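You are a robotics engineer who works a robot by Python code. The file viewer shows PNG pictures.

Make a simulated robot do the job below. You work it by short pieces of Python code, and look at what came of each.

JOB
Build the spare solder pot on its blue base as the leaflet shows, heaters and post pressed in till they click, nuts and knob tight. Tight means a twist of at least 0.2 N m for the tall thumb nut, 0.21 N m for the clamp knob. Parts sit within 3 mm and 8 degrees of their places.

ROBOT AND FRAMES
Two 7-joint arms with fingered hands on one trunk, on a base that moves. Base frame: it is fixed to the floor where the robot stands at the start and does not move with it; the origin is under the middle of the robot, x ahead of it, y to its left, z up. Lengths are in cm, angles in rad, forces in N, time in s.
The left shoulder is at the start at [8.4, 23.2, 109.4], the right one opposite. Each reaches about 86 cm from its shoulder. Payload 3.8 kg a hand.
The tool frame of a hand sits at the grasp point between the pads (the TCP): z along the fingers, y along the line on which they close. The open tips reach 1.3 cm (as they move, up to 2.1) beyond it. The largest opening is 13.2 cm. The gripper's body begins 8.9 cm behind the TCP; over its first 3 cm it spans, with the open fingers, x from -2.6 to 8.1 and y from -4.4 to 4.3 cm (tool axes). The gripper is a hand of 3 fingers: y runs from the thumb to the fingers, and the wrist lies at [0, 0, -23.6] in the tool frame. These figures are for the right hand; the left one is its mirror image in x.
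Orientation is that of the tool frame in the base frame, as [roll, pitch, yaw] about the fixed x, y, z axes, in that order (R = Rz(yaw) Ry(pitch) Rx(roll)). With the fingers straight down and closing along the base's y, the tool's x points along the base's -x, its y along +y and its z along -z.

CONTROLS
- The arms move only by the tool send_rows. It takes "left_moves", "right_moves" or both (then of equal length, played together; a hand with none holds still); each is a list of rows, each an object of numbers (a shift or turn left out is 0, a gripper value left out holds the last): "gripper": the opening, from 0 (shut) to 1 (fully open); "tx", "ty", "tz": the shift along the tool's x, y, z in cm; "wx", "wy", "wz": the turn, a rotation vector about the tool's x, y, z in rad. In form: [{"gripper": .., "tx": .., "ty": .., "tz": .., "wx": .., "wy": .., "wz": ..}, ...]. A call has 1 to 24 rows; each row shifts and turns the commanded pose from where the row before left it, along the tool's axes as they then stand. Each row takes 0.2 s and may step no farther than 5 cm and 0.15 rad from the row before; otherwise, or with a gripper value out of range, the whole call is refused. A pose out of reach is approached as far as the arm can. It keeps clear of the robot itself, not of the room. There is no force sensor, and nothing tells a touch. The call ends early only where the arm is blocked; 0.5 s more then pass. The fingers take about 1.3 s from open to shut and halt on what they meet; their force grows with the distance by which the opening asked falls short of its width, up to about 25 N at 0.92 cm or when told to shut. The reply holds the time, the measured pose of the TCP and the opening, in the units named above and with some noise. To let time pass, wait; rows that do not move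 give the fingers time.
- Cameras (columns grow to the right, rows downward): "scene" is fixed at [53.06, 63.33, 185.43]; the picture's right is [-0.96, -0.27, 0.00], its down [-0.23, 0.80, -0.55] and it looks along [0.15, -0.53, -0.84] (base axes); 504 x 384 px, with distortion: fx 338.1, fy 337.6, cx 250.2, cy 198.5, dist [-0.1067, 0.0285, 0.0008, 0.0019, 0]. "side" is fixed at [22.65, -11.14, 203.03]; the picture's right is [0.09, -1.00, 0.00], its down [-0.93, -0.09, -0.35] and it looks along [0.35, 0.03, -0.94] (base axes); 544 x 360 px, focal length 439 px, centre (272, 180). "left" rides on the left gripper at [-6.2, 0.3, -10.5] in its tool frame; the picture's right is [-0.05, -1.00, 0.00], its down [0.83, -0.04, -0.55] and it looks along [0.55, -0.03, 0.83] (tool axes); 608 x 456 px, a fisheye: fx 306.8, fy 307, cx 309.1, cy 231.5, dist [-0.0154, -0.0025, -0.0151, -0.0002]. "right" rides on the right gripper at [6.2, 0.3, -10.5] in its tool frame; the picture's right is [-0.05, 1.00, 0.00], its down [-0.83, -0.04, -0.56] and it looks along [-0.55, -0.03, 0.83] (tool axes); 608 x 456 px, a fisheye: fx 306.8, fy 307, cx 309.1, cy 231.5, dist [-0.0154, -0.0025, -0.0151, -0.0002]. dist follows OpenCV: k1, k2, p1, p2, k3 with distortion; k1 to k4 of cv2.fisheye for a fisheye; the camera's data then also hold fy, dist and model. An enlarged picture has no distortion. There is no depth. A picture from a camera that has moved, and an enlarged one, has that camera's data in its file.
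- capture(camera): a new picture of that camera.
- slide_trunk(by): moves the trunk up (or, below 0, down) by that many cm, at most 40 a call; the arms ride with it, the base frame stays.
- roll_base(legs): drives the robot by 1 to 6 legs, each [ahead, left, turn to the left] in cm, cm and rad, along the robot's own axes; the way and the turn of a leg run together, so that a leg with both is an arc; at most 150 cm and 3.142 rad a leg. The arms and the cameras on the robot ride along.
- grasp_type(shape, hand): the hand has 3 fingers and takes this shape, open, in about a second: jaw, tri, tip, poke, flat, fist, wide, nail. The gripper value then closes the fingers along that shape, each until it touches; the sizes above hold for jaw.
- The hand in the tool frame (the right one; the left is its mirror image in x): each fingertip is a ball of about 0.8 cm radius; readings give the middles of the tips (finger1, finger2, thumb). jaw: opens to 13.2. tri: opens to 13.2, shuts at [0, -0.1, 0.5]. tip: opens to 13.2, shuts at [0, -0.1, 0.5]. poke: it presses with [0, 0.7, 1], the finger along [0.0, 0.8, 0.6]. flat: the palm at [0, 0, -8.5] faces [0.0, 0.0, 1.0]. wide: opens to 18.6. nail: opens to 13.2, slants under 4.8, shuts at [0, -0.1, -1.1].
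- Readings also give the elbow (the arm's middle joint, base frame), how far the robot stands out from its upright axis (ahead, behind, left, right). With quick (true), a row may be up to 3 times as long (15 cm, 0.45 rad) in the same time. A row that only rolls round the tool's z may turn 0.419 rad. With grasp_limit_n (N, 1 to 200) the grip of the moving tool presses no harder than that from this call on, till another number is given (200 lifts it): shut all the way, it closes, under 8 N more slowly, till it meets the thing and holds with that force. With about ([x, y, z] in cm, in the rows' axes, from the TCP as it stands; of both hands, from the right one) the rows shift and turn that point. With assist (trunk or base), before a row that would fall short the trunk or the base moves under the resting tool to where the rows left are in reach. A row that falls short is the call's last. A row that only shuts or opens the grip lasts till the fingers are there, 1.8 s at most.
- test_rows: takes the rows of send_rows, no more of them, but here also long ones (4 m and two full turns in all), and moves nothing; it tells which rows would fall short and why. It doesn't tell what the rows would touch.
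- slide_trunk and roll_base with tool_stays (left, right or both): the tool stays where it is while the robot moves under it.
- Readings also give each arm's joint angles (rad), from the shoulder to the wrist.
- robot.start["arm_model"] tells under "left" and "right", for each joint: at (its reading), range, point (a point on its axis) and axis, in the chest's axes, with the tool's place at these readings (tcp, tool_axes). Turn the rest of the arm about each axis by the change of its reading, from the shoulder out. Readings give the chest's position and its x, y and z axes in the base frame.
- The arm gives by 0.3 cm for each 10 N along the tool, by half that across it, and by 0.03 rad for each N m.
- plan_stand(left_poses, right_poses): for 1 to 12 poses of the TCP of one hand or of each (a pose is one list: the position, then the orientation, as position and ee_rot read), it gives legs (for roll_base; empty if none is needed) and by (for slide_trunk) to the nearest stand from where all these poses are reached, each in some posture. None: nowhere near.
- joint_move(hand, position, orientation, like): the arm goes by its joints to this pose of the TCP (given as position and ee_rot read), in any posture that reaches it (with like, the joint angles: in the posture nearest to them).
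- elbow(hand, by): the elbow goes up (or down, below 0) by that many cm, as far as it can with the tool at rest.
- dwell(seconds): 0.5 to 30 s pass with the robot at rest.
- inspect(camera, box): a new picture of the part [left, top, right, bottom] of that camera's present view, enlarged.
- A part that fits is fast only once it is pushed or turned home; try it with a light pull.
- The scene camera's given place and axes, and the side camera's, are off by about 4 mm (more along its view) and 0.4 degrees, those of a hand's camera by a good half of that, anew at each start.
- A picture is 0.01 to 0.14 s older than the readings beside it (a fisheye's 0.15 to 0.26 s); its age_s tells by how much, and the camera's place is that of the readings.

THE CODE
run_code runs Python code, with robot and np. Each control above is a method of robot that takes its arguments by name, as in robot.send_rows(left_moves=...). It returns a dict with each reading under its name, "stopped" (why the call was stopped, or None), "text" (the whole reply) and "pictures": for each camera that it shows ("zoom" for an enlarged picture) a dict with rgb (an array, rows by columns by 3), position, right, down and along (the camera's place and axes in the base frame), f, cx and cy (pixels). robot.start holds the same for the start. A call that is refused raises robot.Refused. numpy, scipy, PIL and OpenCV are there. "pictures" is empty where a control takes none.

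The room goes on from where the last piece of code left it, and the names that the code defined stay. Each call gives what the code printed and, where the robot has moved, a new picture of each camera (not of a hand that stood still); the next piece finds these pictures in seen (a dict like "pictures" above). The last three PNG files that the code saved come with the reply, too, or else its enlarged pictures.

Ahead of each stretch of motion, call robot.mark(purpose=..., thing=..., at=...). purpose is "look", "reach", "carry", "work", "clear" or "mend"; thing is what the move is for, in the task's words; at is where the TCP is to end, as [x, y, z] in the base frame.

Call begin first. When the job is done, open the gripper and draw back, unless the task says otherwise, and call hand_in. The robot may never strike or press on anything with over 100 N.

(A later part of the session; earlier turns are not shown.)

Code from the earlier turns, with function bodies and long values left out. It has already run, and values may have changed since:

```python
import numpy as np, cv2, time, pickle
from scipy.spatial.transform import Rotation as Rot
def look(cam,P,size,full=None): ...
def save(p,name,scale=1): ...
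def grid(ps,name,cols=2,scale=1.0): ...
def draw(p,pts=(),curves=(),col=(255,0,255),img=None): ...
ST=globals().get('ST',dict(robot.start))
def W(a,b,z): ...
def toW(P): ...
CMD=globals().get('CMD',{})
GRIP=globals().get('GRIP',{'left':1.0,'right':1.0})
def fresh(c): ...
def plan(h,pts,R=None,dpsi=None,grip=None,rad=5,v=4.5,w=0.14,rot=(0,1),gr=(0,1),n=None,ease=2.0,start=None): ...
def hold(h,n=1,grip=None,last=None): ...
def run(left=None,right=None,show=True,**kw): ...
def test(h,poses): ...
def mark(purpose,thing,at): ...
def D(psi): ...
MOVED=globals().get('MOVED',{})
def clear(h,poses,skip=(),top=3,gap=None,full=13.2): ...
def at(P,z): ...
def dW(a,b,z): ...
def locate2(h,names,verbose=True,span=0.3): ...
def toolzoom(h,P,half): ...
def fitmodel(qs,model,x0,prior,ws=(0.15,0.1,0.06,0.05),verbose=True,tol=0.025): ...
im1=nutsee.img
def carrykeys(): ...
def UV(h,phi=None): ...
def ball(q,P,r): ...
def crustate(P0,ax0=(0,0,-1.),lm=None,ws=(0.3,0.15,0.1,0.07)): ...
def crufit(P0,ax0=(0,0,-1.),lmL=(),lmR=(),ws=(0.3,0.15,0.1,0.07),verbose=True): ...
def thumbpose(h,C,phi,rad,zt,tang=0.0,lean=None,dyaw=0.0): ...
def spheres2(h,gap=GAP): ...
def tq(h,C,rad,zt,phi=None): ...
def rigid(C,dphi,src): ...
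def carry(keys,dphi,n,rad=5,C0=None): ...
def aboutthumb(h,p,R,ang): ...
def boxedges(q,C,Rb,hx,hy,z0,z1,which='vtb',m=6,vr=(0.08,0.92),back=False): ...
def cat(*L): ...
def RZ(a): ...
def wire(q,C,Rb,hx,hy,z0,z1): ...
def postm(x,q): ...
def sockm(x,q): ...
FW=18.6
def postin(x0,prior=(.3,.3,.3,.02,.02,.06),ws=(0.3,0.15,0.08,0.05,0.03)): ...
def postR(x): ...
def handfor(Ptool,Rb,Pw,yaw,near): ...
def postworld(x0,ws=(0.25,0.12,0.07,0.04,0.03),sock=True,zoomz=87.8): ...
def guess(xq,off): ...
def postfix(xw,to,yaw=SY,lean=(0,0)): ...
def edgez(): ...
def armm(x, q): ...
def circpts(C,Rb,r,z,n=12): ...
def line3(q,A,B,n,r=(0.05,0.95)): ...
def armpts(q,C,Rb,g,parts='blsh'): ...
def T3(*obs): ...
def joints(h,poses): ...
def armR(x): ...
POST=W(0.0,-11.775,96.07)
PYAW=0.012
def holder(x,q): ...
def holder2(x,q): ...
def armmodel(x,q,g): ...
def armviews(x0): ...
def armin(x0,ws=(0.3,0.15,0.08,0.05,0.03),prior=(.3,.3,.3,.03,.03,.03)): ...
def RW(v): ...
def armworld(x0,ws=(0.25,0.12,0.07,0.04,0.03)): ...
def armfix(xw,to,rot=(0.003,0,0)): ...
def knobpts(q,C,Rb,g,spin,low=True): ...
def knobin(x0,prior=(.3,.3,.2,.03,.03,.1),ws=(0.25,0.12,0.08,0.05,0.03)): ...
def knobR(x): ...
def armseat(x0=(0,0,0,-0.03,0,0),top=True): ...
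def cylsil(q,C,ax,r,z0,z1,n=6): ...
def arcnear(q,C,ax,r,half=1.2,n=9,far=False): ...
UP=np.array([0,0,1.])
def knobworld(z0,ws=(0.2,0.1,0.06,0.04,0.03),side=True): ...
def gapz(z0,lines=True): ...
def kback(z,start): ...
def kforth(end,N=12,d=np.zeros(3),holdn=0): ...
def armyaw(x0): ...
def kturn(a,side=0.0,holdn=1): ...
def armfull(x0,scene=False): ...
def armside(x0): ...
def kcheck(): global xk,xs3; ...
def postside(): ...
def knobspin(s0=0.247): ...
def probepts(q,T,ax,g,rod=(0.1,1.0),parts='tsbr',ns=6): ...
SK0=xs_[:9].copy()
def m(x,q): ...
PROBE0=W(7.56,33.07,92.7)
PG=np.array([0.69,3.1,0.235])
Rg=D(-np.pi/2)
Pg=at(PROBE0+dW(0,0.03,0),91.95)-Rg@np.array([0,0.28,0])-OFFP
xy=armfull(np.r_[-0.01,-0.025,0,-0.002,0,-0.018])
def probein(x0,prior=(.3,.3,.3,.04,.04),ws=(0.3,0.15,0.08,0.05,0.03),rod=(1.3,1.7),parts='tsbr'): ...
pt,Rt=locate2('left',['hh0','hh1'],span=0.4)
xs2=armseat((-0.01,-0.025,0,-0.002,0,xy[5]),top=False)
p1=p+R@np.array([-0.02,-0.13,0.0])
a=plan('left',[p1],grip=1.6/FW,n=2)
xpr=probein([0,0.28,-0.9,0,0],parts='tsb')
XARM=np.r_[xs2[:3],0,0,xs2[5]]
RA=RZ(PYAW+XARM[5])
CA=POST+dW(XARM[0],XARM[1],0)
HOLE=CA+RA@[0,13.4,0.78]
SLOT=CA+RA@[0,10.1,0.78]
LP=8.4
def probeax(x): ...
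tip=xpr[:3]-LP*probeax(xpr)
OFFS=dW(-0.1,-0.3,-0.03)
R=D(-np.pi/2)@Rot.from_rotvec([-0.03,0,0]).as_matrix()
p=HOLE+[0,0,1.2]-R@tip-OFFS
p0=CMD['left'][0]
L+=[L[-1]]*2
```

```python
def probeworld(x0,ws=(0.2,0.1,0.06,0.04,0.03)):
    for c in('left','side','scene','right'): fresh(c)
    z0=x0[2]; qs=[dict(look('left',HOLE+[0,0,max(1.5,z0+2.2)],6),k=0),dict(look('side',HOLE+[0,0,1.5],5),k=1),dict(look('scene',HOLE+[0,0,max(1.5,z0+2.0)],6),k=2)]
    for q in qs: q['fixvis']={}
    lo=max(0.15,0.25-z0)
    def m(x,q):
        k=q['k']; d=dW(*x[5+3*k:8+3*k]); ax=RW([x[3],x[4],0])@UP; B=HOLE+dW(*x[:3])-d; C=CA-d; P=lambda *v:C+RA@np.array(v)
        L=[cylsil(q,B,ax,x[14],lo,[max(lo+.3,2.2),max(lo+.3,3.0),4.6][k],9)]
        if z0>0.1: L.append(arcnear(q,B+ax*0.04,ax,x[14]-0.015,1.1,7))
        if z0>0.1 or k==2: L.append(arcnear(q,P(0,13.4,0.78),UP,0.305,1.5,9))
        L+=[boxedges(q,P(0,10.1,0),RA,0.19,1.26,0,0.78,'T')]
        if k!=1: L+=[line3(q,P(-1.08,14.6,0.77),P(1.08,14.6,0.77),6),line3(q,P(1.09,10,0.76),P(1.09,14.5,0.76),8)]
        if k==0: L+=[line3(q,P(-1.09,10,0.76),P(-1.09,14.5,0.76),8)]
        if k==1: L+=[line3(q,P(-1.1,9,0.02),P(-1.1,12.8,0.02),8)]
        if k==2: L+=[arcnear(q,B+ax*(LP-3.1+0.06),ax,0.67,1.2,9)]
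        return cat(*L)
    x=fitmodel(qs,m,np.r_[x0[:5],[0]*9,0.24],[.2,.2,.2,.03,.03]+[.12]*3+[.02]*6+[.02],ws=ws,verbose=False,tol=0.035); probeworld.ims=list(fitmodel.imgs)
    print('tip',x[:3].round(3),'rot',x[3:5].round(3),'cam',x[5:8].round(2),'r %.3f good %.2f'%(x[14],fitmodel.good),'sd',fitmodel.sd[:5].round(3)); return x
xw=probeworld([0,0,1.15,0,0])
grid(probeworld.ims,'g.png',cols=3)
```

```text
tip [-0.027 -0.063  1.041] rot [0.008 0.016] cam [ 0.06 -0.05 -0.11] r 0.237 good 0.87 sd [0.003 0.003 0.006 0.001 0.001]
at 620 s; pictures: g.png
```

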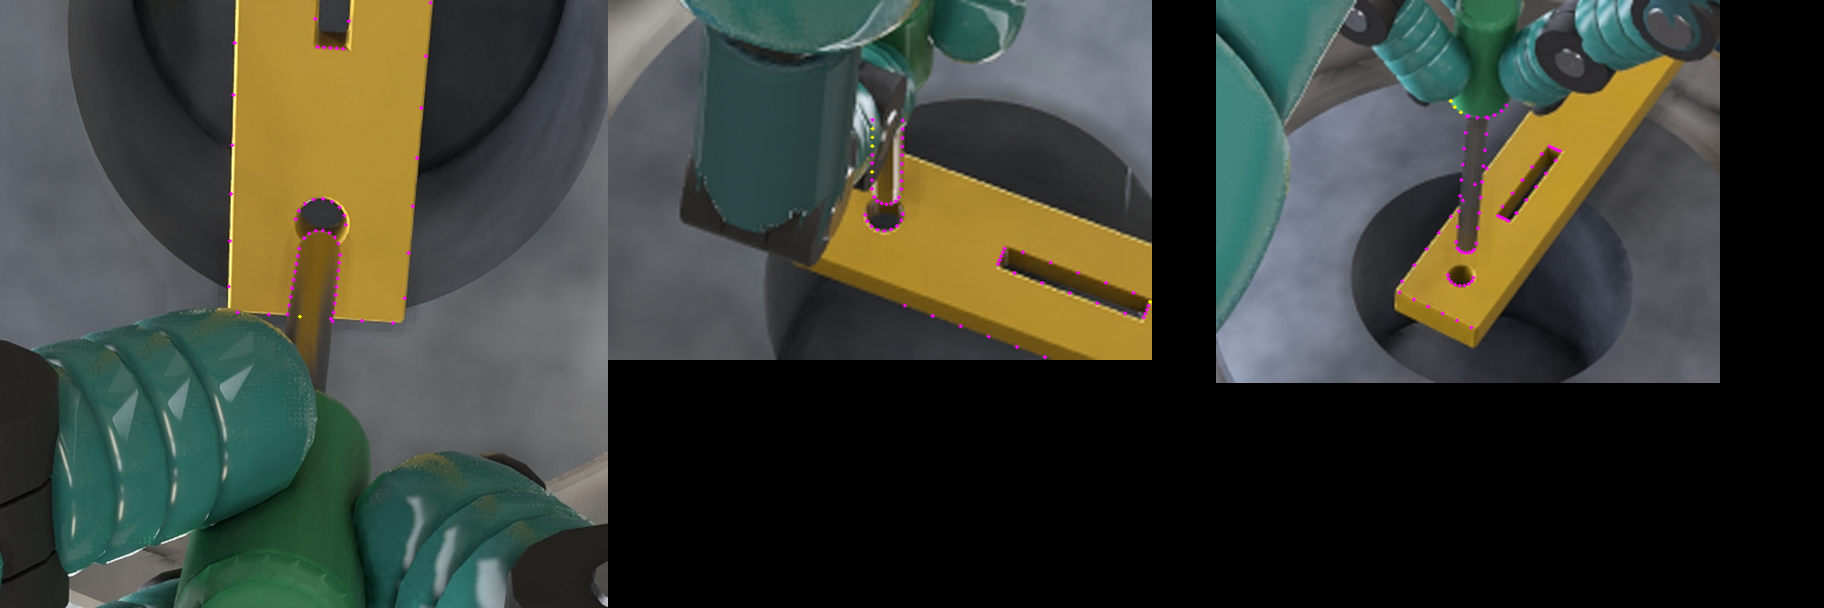

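```python
import inspect as _i
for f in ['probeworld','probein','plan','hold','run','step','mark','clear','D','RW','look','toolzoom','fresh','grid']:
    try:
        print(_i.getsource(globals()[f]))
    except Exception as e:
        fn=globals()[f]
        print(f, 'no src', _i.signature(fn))
print(CMD, GRIP)
print(xpr, tip, HOLE, toW(HOLE))
```

```text
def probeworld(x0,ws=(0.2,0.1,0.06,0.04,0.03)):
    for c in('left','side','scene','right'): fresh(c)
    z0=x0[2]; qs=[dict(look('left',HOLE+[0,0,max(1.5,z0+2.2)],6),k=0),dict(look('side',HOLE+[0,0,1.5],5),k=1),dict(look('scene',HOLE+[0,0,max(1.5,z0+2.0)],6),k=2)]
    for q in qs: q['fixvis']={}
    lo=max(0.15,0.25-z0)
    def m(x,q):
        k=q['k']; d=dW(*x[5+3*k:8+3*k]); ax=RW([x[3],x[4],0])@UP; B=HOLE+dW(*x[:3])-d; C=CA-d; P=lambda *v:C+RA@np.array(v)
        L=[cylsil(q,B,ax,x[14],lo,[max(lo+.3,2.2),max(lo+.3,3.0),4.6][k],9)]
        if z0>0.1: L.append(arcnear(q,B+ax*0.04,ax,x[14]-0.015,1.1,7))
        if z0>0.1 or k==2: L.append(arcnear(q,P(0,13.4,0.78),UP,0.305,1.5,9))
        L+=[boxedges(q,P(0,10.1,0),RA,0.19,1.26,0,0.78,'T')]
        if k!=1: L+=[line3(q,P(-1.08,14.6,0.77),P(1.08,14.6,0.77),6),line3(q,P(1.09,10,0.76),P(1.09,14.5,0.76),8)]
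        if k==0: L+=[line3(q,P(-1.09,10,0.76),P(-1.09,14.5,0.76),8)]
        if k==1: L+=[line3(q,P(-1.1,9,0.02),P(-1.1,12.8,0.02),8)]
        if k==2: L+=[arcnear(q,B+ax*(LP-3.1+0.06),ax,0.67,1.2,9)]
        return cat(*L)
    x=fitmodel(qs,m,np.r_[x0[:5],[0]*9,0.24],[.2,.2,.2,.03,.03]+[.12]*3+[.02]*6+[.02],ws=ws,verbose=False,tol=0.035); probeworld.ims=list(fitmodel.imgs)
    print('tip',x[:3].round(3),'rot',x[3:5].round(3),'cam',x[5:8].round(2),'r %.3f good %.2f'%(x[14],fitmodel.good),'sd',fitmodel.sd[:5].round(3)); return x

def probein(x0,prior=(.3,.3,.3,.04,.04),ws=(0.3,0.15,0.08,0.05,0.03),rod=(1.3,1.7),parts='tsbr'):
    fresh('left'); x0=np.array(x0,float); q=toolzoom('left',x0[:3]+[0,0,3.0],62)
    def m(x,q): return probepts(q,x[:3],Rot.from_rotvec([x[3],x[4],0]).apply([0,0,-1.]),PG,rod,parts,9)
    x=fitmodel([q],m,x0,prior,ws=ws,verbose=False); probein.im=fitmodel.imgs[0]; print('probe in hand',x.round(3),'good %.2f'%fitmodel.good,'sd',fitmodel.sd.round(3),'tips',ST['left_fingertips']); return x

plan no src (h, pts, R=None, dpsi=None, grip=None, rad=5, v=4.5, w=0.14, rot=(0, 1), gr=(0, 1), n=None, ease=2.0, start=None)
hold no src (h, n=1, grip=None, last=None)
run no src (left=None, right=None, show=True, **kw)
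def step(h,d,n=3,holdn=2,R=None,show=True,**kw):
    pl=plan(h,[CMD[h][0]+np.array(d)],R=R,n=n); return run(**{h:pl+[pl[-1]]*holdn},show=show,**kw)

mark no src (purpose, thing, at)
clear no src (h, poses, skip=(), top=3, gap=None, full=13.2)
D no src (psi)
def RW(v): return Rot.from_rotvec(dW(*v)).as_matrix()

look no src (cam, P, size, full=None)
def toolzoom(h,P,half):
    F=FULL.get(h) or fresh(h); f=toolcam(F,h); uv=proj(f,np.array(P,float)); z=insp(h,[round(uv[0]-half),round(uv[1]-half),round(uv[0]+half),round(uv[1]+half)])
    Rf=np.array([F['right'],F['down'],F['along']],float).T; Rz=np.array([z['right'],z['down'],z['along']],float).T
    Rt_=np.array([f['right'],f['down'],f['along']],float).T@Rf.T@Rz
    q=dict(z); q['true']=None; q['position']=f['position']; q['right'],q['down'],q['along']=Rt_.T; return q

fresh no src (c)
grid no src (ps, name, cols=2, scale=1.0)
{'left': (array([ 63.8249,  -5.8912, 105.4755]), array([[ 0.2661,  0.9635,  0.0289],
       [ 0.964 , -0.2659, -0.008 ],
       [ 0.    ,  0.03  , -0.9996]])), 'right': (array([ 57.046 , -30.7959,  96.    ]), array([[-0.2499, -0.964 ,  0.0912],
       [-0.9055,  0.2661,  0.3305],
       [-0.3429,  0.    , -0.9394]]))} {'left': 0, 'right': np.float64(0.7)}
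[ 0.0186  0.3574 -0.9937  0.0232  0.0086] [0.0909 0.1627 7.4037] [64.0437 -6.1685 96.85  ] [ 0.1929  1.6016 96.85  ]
at 620 s; pictures: none, as the robot has not moved
```

```python
xw=probeworld([-0.027,-0.063,1.04,0.008,0.016])
grid(probeworld.ims,'g.png',3)
print(ST['left_position'] if 'left_position' in ST else ST.keys())
```

```text
tip [-0.025 -0.063  1.034] rot [0.008 0.016] cam [ 0.06 -0.05 -0.09] r 0.235 good 0.88 sd [0.002 0.003 0.006 0.001 0.001]
[63.58, -6.24, 105.46]
at 620 s; pictures: g.png
```

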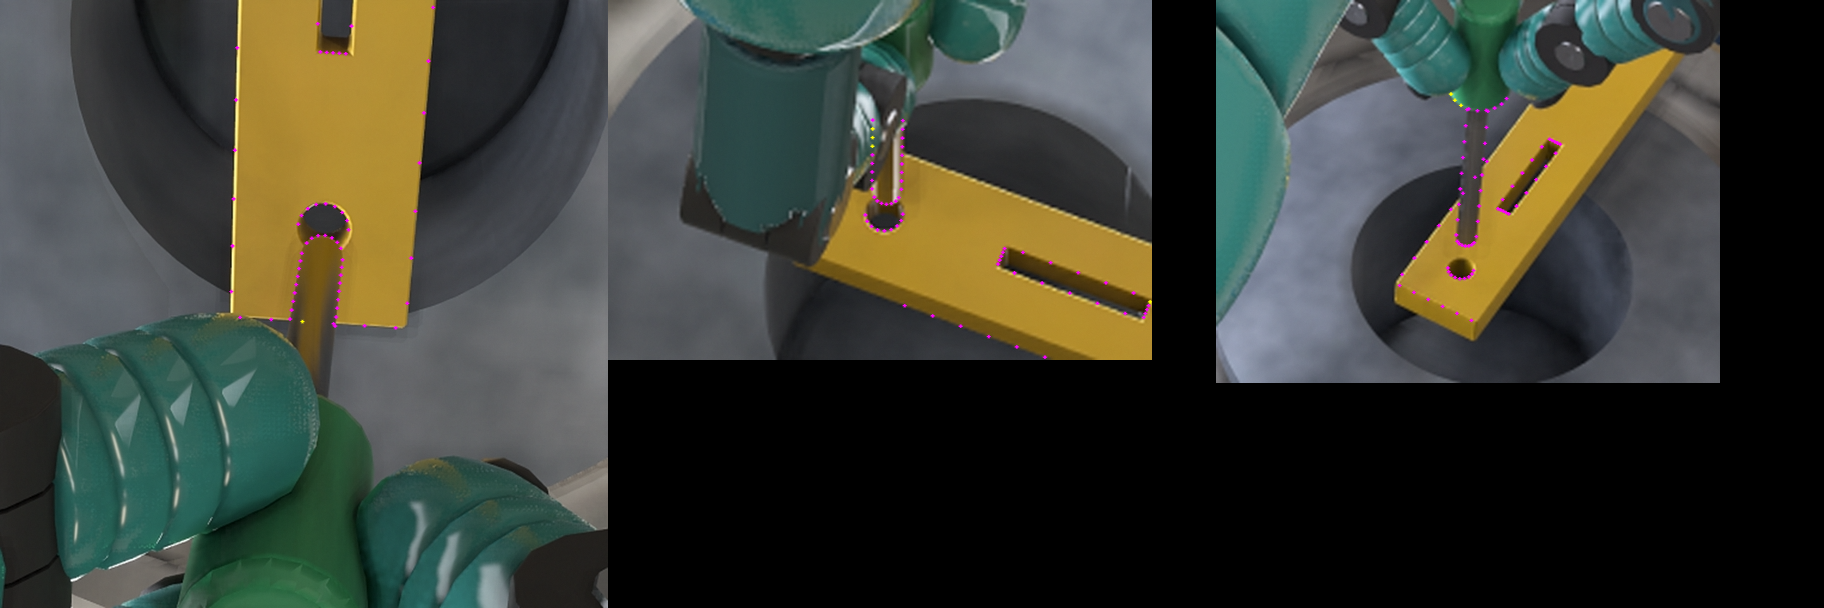

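```python
P0,R0=CMD['left']
tipW=P0+R0@tip
Rc=RW([-0.008,-0.016,0])
R1=Rc@R0
P1=tipW+dW(0.02,0.063,-0.85)-R1@tip
mark('carry','probe',P1+[0,0,-5.5])
pl=plan('left',[P1],R=R1,n=4)
run(left=pl+[pl[-1]]*2,show=False)
xw=probeworld([0,0,0.19,0,0])
grid(probeworld.ims,'g.png',3)
```

```text
tip [ 0.018  0.122 -0.014] rot [0.027 0.002] cam [-0.03  0.09 -0.17] r 0.229 good 0.88 sd [0.003 0.003 0.007 0.001 0.001]
at 621 s; pictures: scene, left, side, g.png
```

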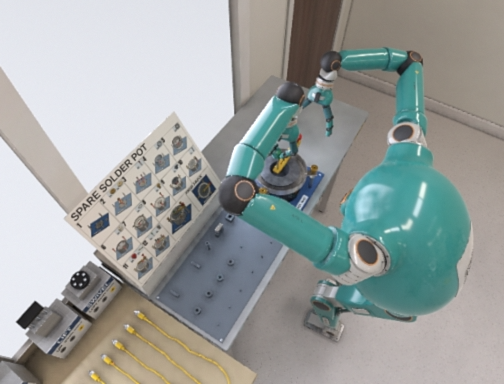

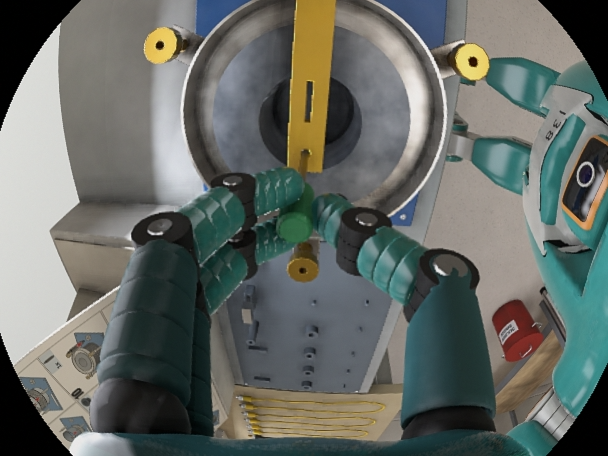

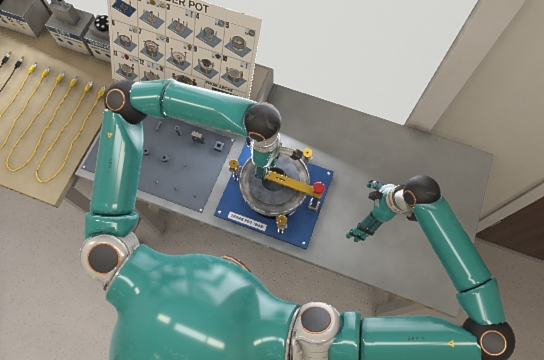

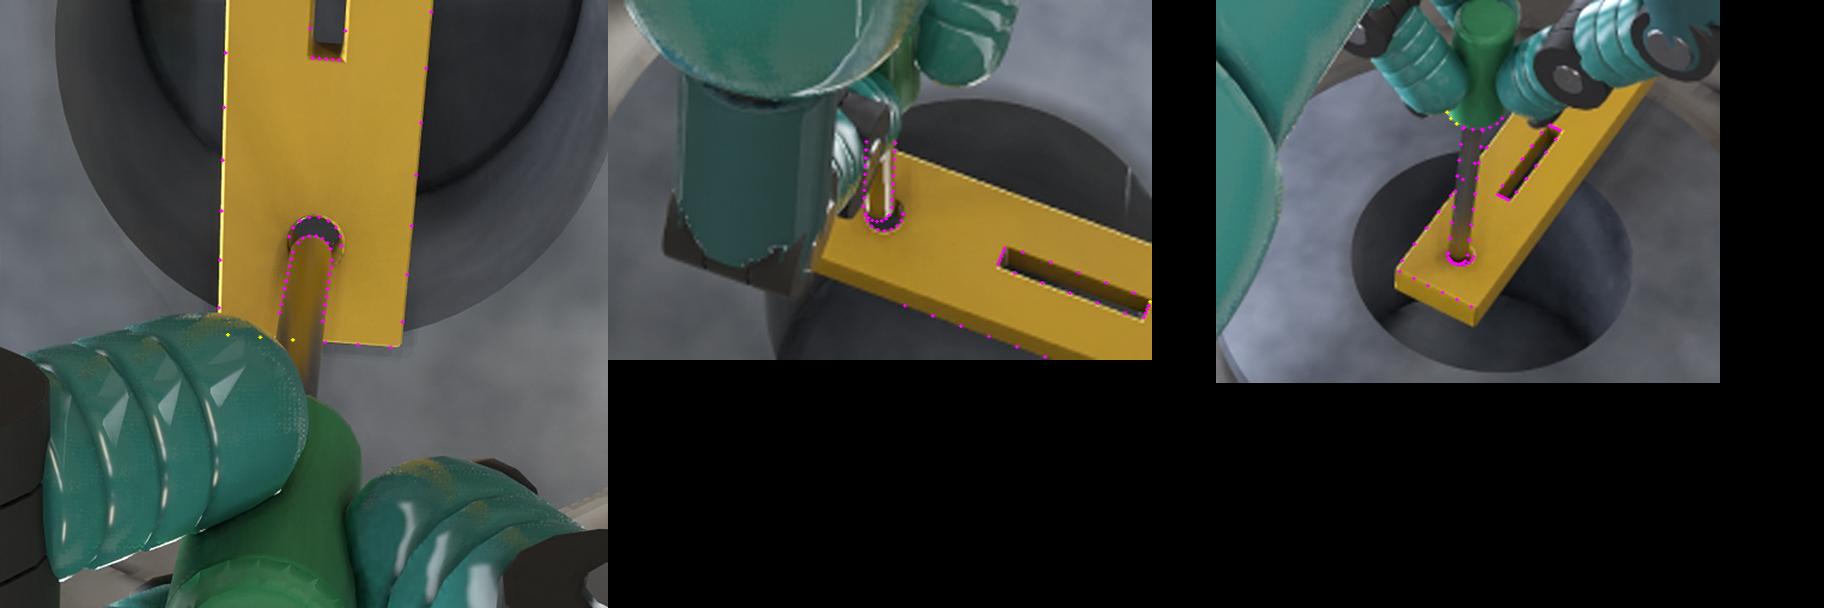

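```python
print({k:v for k,v in ST.items() if k.startswith('left')})
P,R=CMD['left']; print(toW(P), toW(np.array(ST['left_position'])))
Rm=Rot.from_euler('xyz',ST['left_ee_rot']).as_matrix() if 'left_ee_rot' in ST else None
rv=Rot.from_matrix(Rm@R.T).as_rotvec(); print('rot err (W)',toW(W(0,0,0)+rv))
xpr2=probein(xpr); print(xpr)
xw=probeworld([0.018,0.12,0.0,0.027,0.002])
grid([probein.im]+probeworld.ims,'g.png',4)
```

```text
{'left_position': [63.46, -6.0, 104.58], 'left_ee_rot': [3.091, 0.012, 1.303], 'left_finger_gap': 0.43, 'left_shape': 'wide', 'left_fingertips': [[-1.19, 0.94, 0.51], [1.3, 0.94, 0.52], [-0.04, -1.03, 0.41]], 'left_joint angles': [2.391, 0.803, -1.232, 1.777, -1.155, 1.7, -1.588], 'left_elbow': [67.47, 23.49, 122.73], "left joints allow a turn about the tool's z of": [1.396, -4.887]}
[ -0.1901   1.9328 104.6189] [ -0.4146   1.6087 104.58  ]
rot err (W) [-0.004  -0.0046  0.0016]
probe in hand [-0.072  0.391 -1.099  0.035  0.021] good 0.37 sd [0.06  0.009 0.07  0.002 0.012] tips [[-1.19, 0.94, 0.51], [1.3, 0.94, 0.52], [-0.04, -1.03, 0.41]]
[ 0.0186  0.3574 -0.9937  0.0232  0.0086]
tip [0.018 0.167 0.117] rot [ 0.023 -0.004] cam [-0.04  0.07 -0.11] r 0.235 good 0.83 sd [0.004 0.006 0.018 0.003 0.002]
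at 621 s; pictures: none, as the robot has not moved
```

```python
P0,R0=CMD['left']
R1=RW([-0.012,0,0])@R0
P1=P0+dW(-0.01,-0.04,0.03)
pl=plan('left',[P1],R=R1,n=2)
run(left=pl+[pl[-1]]*2,show=False)
xw=probeworld([0,0.02,0.12,0.012,0])
grid(probeworld.ims,'g.png',3)
print(toW(np.array(ST['left_position'])),ST['left_ee_rot'])
```

```text
tip [-0.009  0.117 -0.022] rot [0.045 0.013] cam [ 0.05 -0.05 -0.17] r 0.232 good 0.89 sd [0.003 0.003 0.007 0.001 0.001]
[ -0.3541   1.615  104.73  ] [3.097, 0.022, 1.304]
at 622 s; pictures: scene, side, g.png
```

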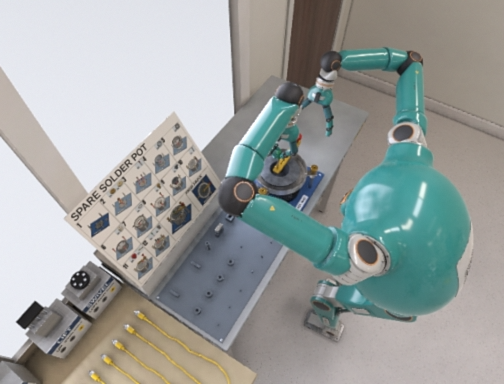

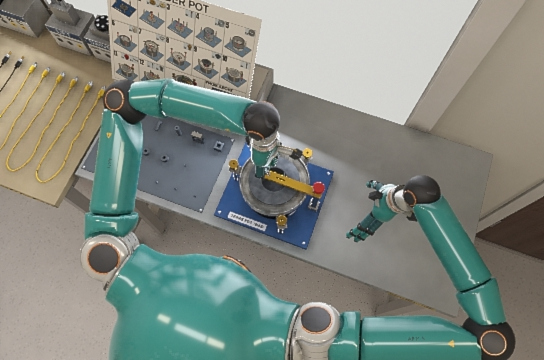

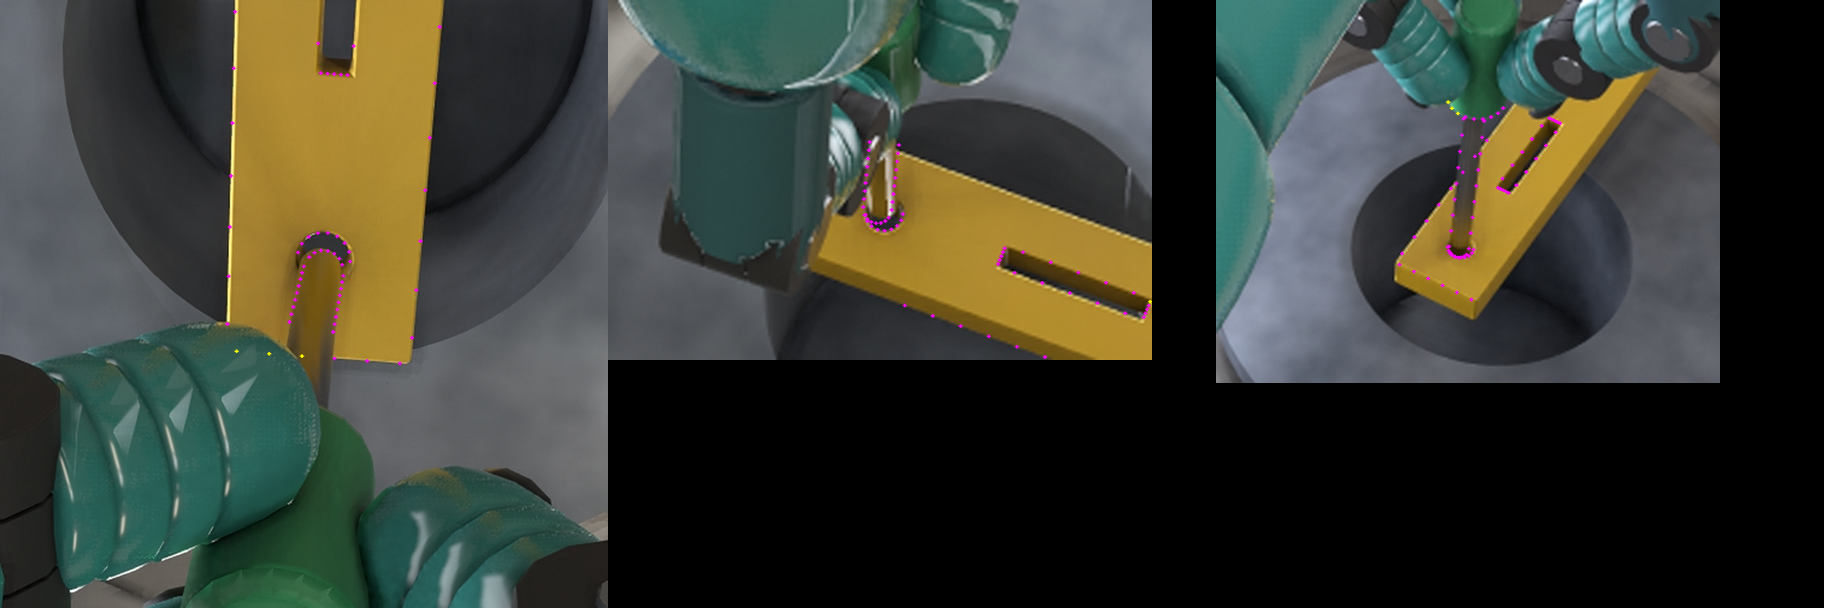

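```python
src=_i.getsource(probeworld).replace('def probeworld(x0,','def probeworld2(x0,pr=(.2,.2,.02,.01,.01),').replace('[.2,.2,.2,.03,.03]+','list(pr)+').replace("if z0>0.1: L.append(arcnear(q,B+ax*0.04","if z0>0.1 and k!=2: L.append(arcnear(q,B+ax*0.04").replace('probeworld.ims','probeworld2.ims').replace("if z0>0.1 or k==2:","if k==2:")
exec(src)
xw=probeworld2([0,0.0,0.22,0.0,0.0],pr=(.2,.2,.003,.01,.01))
a=[look('scene',HOLE+[0,0,0.4],2.5),look('side',HOLE+[0,0,0.4],2.5),look('left',HOLE+[0,0,0.3],2.5)]
grid(probeworld2.ims+a,'g.png',3)
```

```text
tip [0.013 0.028 0.22 ] rot [-0.001 -0.002] cam [ 0.06  0.16 -0.24] r 0.234 good 0.85 sd [0.003 0.004 0.003 0.001 0.001]
at 622 s; pictures: g.png
```

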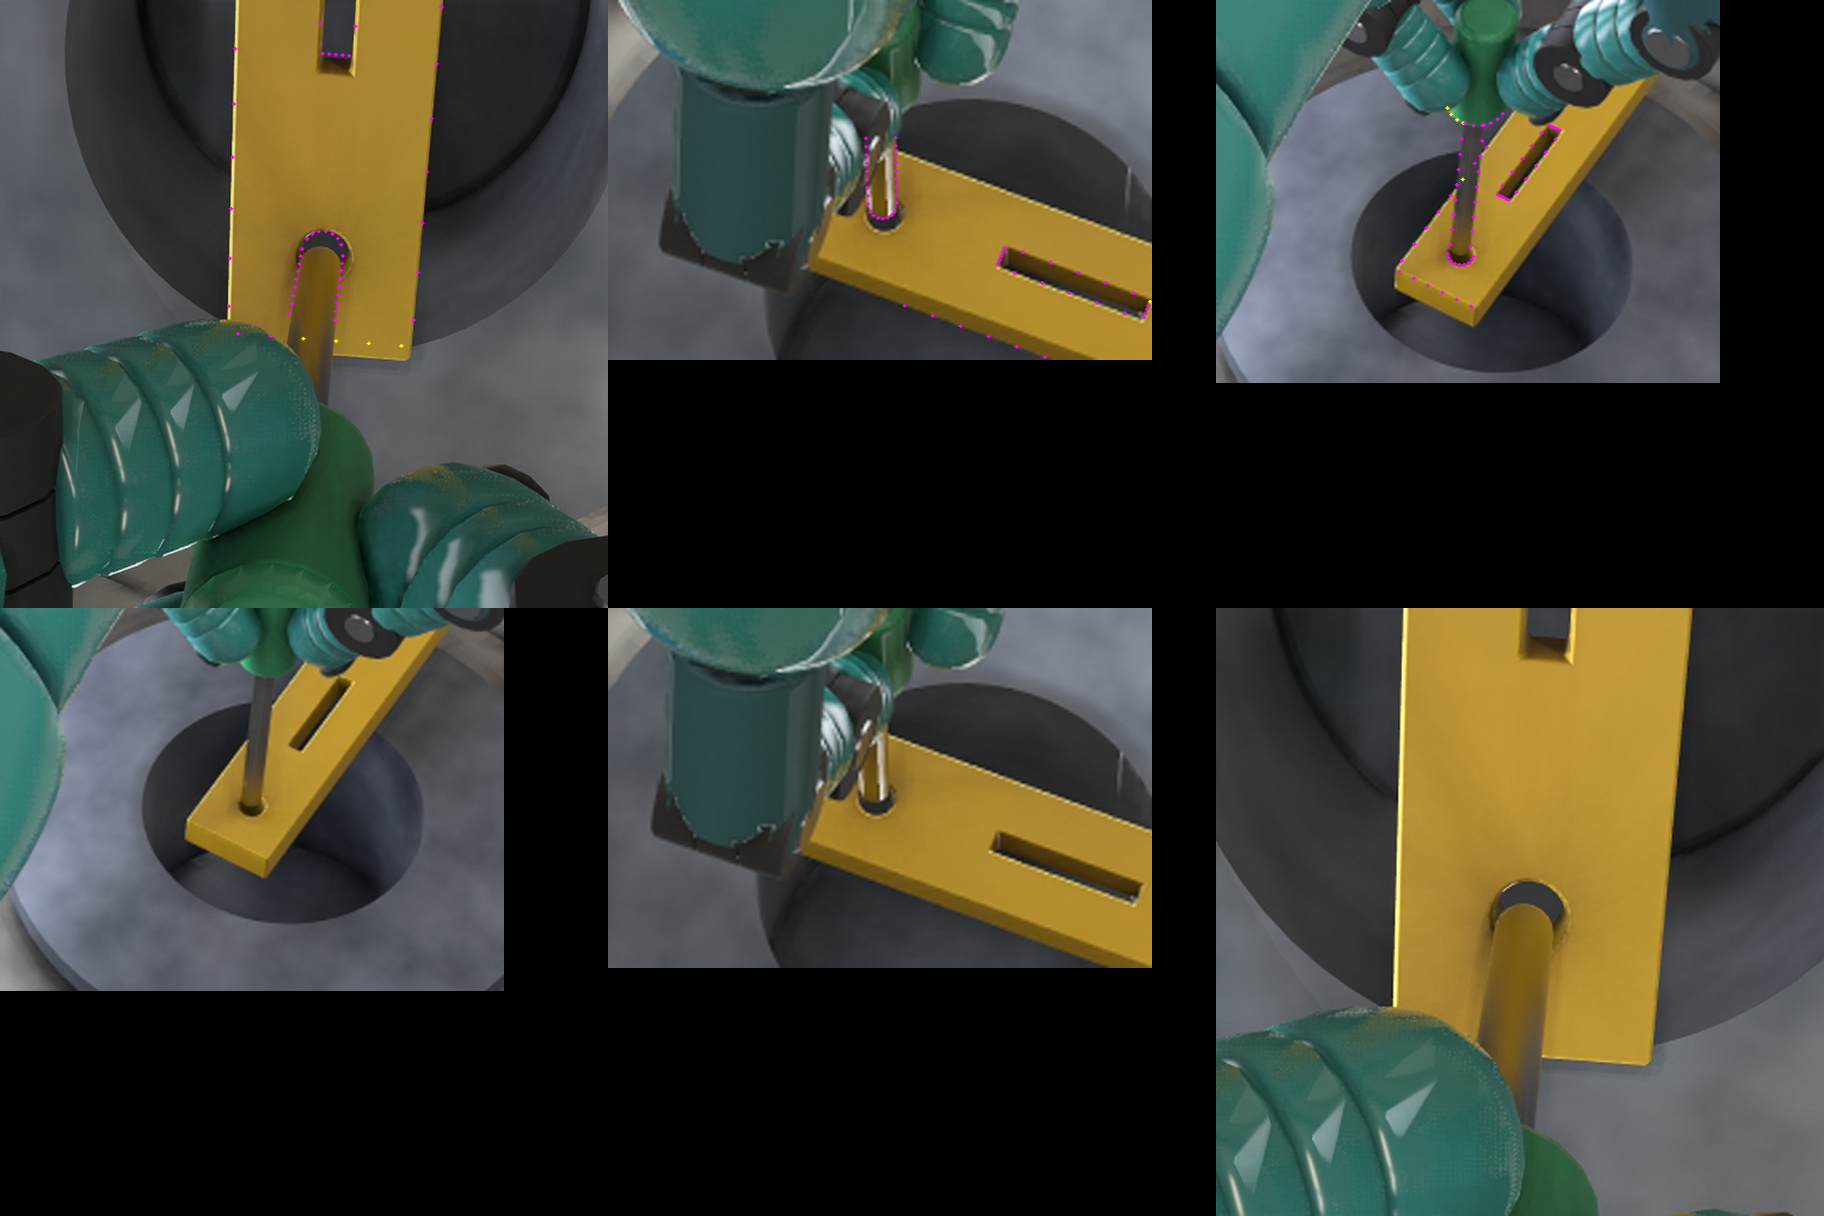

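```python
P0,R0=CMD['left']
pl=plan('left',[P0+dW(0,-0.035,-0.1),P0+dW(-0.005,-0.04,-1.0)],n=5,rad=0.1)
run(left=pl+[pl[-1]]*2,show=False)
xw=probeworld2([0,0.0,-0.78,0.0,0.0],pr=(.2,.2,.1,.02,.02))
grid(probeworld2.ims,'g.png',3)
print(toW(np.array(ST['left_position'])),ST['left_ee_rot'],toW(CMD['left'][0]))
```

```text
tip [ 0.046  0.01  -0.74 ] rot [ 0.005 -0.009] cam [ 0.09 -0.12 -0.11] r 0.233 good 0.82 sd [0.005 0.008 0.019 0.003 0.002]
[ -0.3045   1.4731 103.62  ] [3.097, 0.022, 1.304] [ -0.2051   1.8528 103.6489]
at 624 s; pictures: scene, left, side, g.png
```

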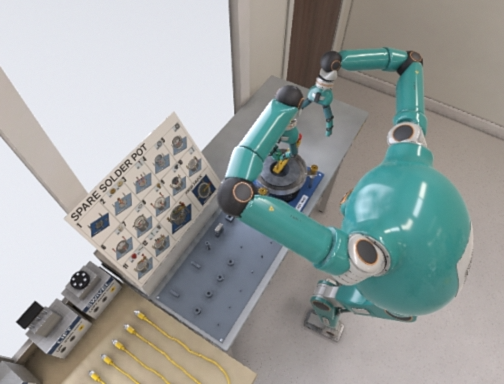

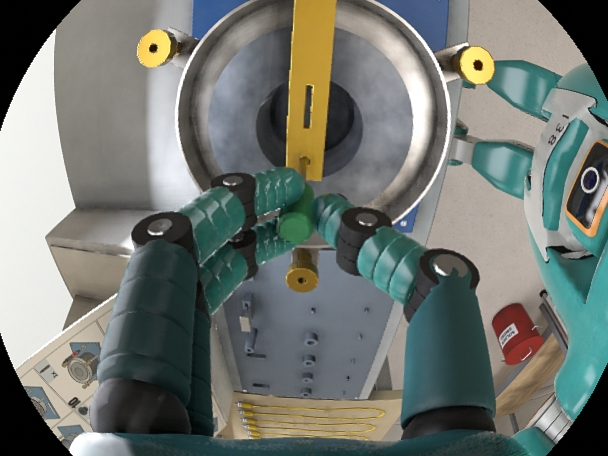

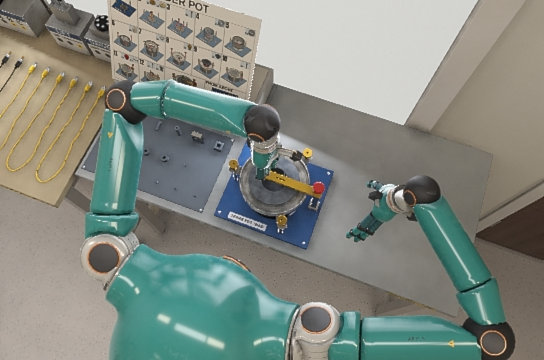

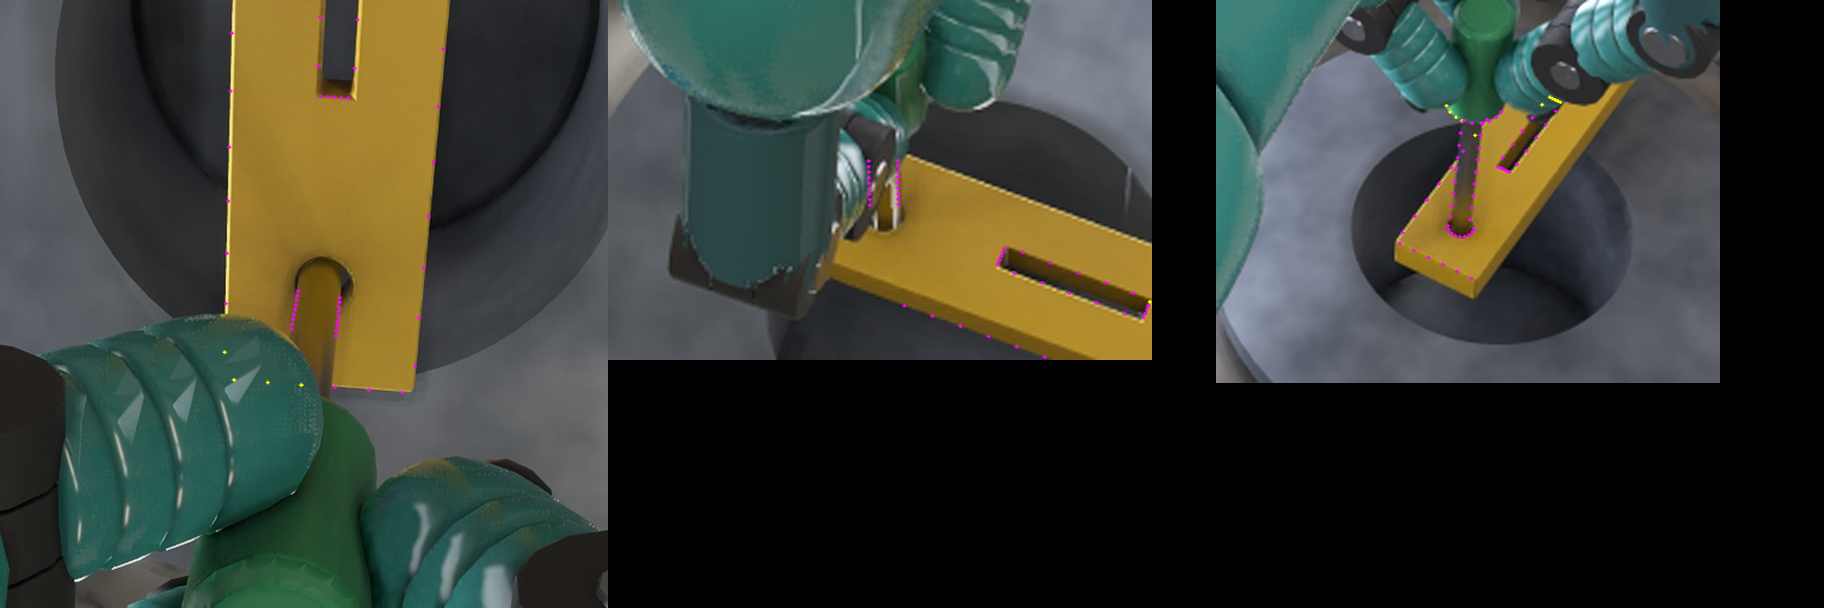

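```python
P0,R0=CMD['left']
pl=plan('left',[P0+dW(-0.03,0,-1.0),P0+dW(-0.02,0,-4.55)],n=7,rad=0.5)
run(left=pl+[pl[-1]]*2,show=False)
for c in('left','side','scene','right'): fresh(c)
a=[look('scene',HOLE+[0,0,1.2],5),look('side',HOLE+[0,0,1.2],5),look('left',HOLE+[0,0,1.0],5),look('right',HOLE+[0,0,1.0],8)]
grid(a,'g.png',4)
print(toW(np.array(ST['left_position'])),ST['left_ee_rot'],toW(CMD['left'][0]),ST['left_fingertips'])
```

```text
[-0.2919  1.6529 99.18  ] [3.097, 0.022, 1.304] [-0.2251  1.8528 99.0989] [[-1.19, 0.94, 0.51], [1.3, 0.94, 0.52], [-0.04, -1.03, 0.41]]
at 626 s; pictures: scene, left, side
```

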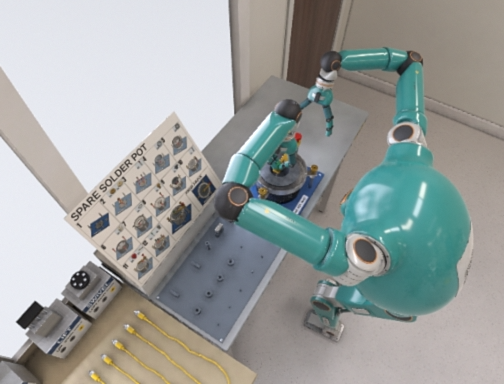

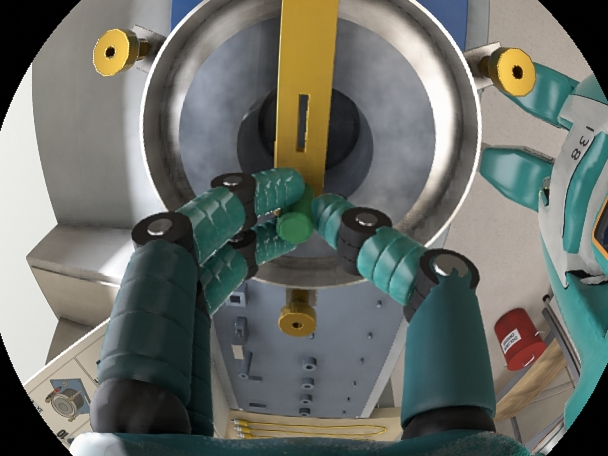

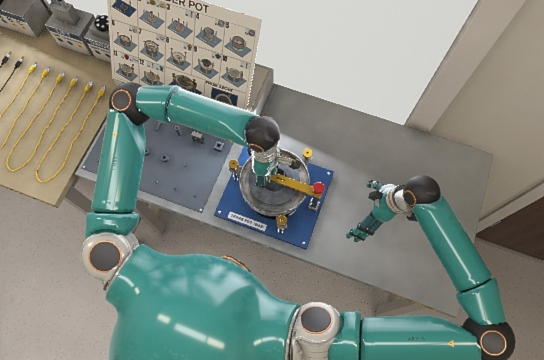

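View g.png

```text
The path g.png is not an absolute path, it should start with `/`. Maybe you meant /g.png?
```

```python
import os; print(os.getcwd())
a=[look('scene',HOLE+[0,0,1.2],5),look('side',HOLE+[0,0,1.2],5),look('left',HOLE+[0,0,1.0],5),look('right',HOLE+[0,0,1.0],8)]
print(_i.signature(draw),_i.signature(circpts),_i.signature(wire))
grid(a,'g2.png',4)
```

```text
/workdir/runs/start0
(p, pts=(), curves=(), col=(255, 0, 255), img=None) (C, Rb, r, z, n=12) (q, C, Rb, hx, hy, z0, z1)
at 626 s; pictures: none, as the robot has not moved
```

View /workdir/runs/start0/g2.png

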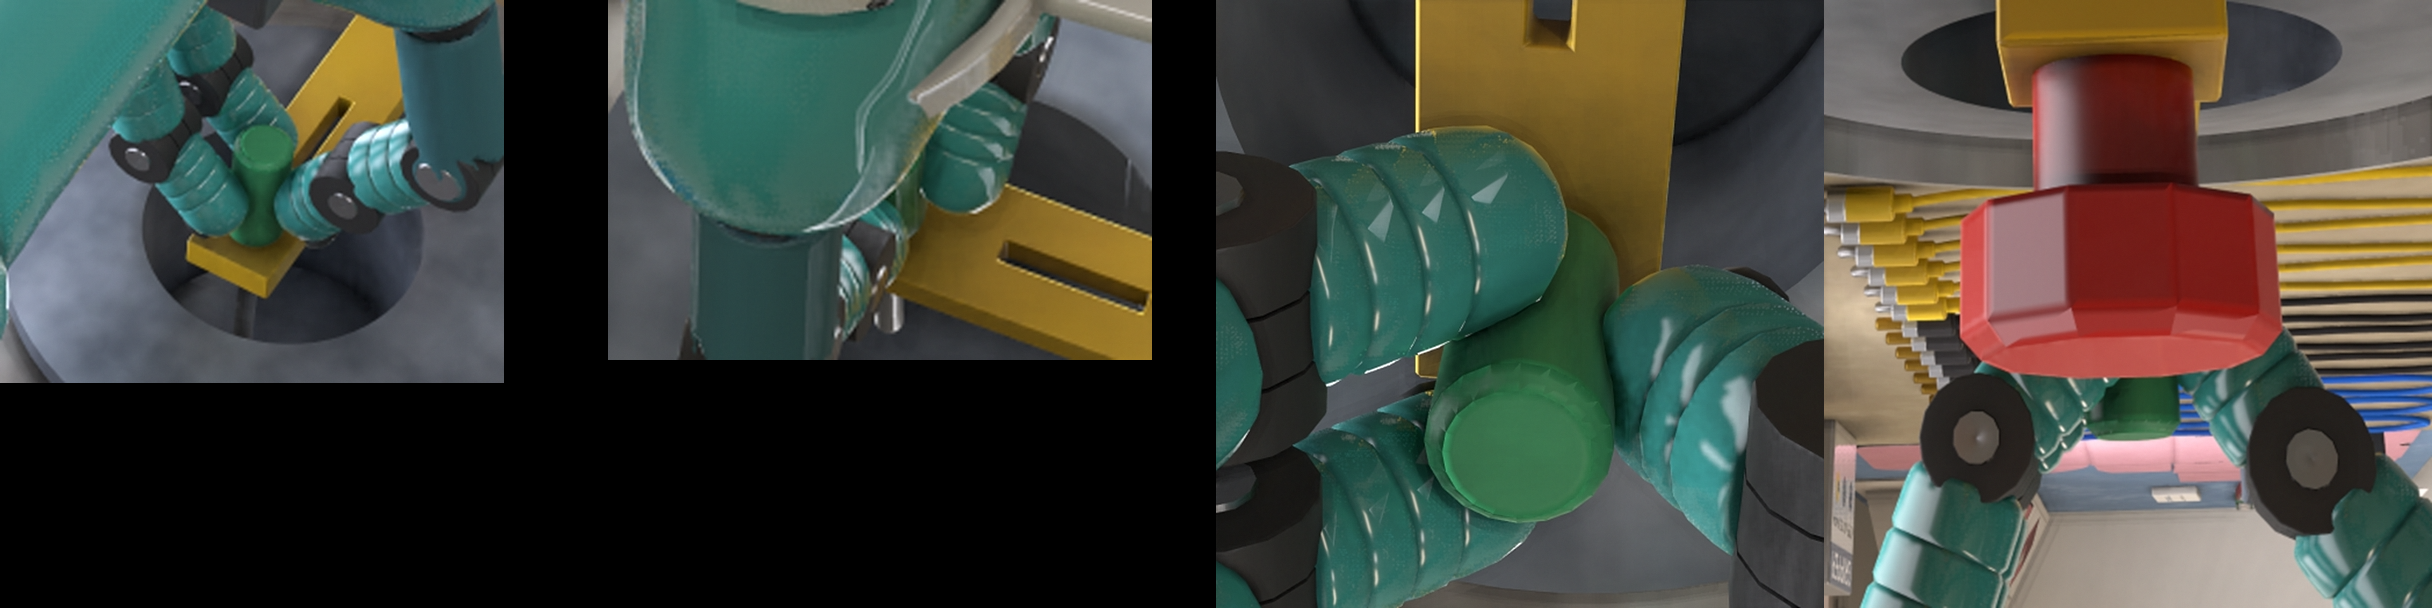

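```python
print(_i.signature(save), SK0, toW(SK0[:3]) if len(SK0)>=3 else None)
q=look('scene',HOLE+[0,0,1.2],5)
im1=draw(q,pts=np.vstack([circpts(HOLE,np.eye(3),0.69,0.0,24),circpts(HOLE,np.eye(3),0.55,3.1,24)]))
a=[im1,look('scene',W(7.39,26.71,87),7),look('side',W(7.39,26.71,87),7),look('left',W(7.39,26.71,87),9)]
grid(a,'g.png',4)
print([m for m in MOVED.items()] if isinstance(MOVED,dict) else MOVED)
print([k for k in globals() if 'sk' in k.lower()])
```

```text
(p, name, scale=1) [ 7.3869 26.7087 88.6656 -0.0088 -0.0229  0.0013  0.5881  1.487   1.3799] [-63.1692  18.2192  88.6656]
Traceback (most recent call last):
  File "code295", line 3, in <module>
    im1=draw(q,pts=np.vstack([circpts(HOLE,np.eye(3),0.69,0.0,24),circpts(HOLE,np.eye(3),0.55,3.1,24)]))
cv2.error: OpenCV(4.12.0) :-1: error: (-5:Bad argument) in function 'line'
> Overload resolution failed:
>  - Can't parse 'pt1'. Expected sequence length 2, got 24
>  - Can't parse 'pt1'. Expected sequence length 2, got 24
at 626 s; pictures: 2464_zoom.png
```

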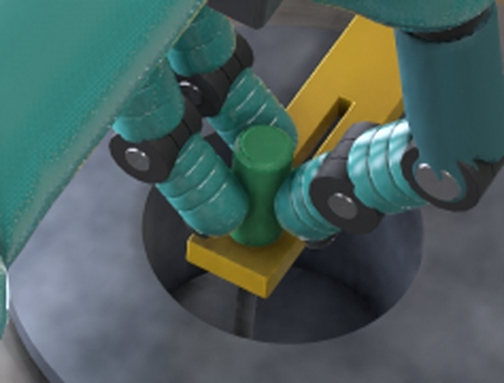

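```python
def ring(C,r,n=32):
    t=np.linspace(0,2*np.pi,n); return C+np.c_[r*np.cos(t),r*np.sin(t),0*t]
c=circpts(HOLE,np.eye(3),0.69,0.0,24); print(type(c),np.shape(c))
im1=draw(q,curves=[ring(HOLE,0.69),ring(HOLE+[0,0,3.1],0.55)])
a=[im1,look('scene',W(7.39,26.71,87),7),look('side',W(7.39,26.71,87),7),look('left',W(7.39,26.71,87),9)]
grid(a,'g.png',4)
print([m for m in MOVED.items()] if isinstance(MOVED,dict) else MOVED)
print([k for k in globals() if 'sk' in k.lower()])
```

```text
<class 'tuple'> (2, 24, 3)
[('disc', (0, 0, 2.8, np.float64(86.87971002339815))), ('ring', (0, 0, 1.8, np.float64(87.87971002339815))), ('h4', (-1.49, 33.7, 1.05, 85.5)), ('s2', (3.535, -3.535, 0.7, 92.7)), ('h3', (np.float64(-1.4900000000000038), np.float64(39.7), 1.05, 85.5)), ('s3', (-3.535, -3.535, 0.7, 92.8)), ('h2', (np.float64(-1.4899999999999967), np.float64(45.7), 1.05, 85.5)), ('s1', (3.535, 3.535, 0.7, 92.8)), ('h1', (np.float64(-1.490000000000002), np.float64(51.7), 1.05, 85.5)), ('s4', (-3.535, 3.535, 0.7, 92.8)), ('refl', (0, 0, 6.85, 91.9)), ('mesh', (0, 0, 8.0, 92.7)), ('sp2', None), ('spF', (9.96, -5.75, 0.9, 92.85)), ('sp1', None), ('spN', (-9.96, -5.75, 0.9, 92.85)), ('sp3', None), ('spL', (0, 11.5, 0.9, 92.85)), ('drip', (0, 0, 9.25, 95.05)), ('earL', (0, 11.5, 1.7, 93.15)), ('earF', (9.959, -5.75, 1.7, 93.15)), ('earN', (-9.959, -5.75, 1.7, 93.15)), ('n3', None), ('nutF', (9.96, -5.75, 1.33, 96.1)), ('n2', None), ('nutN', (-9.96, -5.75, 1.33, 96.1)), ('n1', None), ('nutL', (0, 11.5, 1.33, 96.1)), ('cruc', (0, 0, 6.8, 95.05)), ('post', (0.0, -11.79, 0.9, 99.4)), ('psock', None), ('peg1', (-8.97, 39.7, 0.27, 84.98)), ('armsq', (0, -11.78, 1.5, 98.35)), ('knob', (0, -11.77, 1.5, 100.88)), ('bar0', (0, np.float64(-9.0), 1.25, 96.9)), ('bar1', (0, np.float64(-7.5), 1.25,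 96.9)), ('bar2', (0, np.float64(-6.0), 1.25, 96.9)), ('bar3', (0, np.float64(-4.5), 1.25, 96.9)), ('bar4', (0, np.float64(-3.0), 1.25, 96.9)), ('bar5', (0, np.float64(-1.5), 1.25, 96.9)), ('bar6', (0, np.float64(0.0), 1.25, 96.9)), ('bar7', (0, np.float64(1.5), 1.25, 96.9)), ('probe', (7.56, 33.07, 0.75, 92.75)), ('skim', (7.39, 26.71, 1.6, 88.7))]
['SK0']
at 626 s; pictures: none, as the robot has not moved
```

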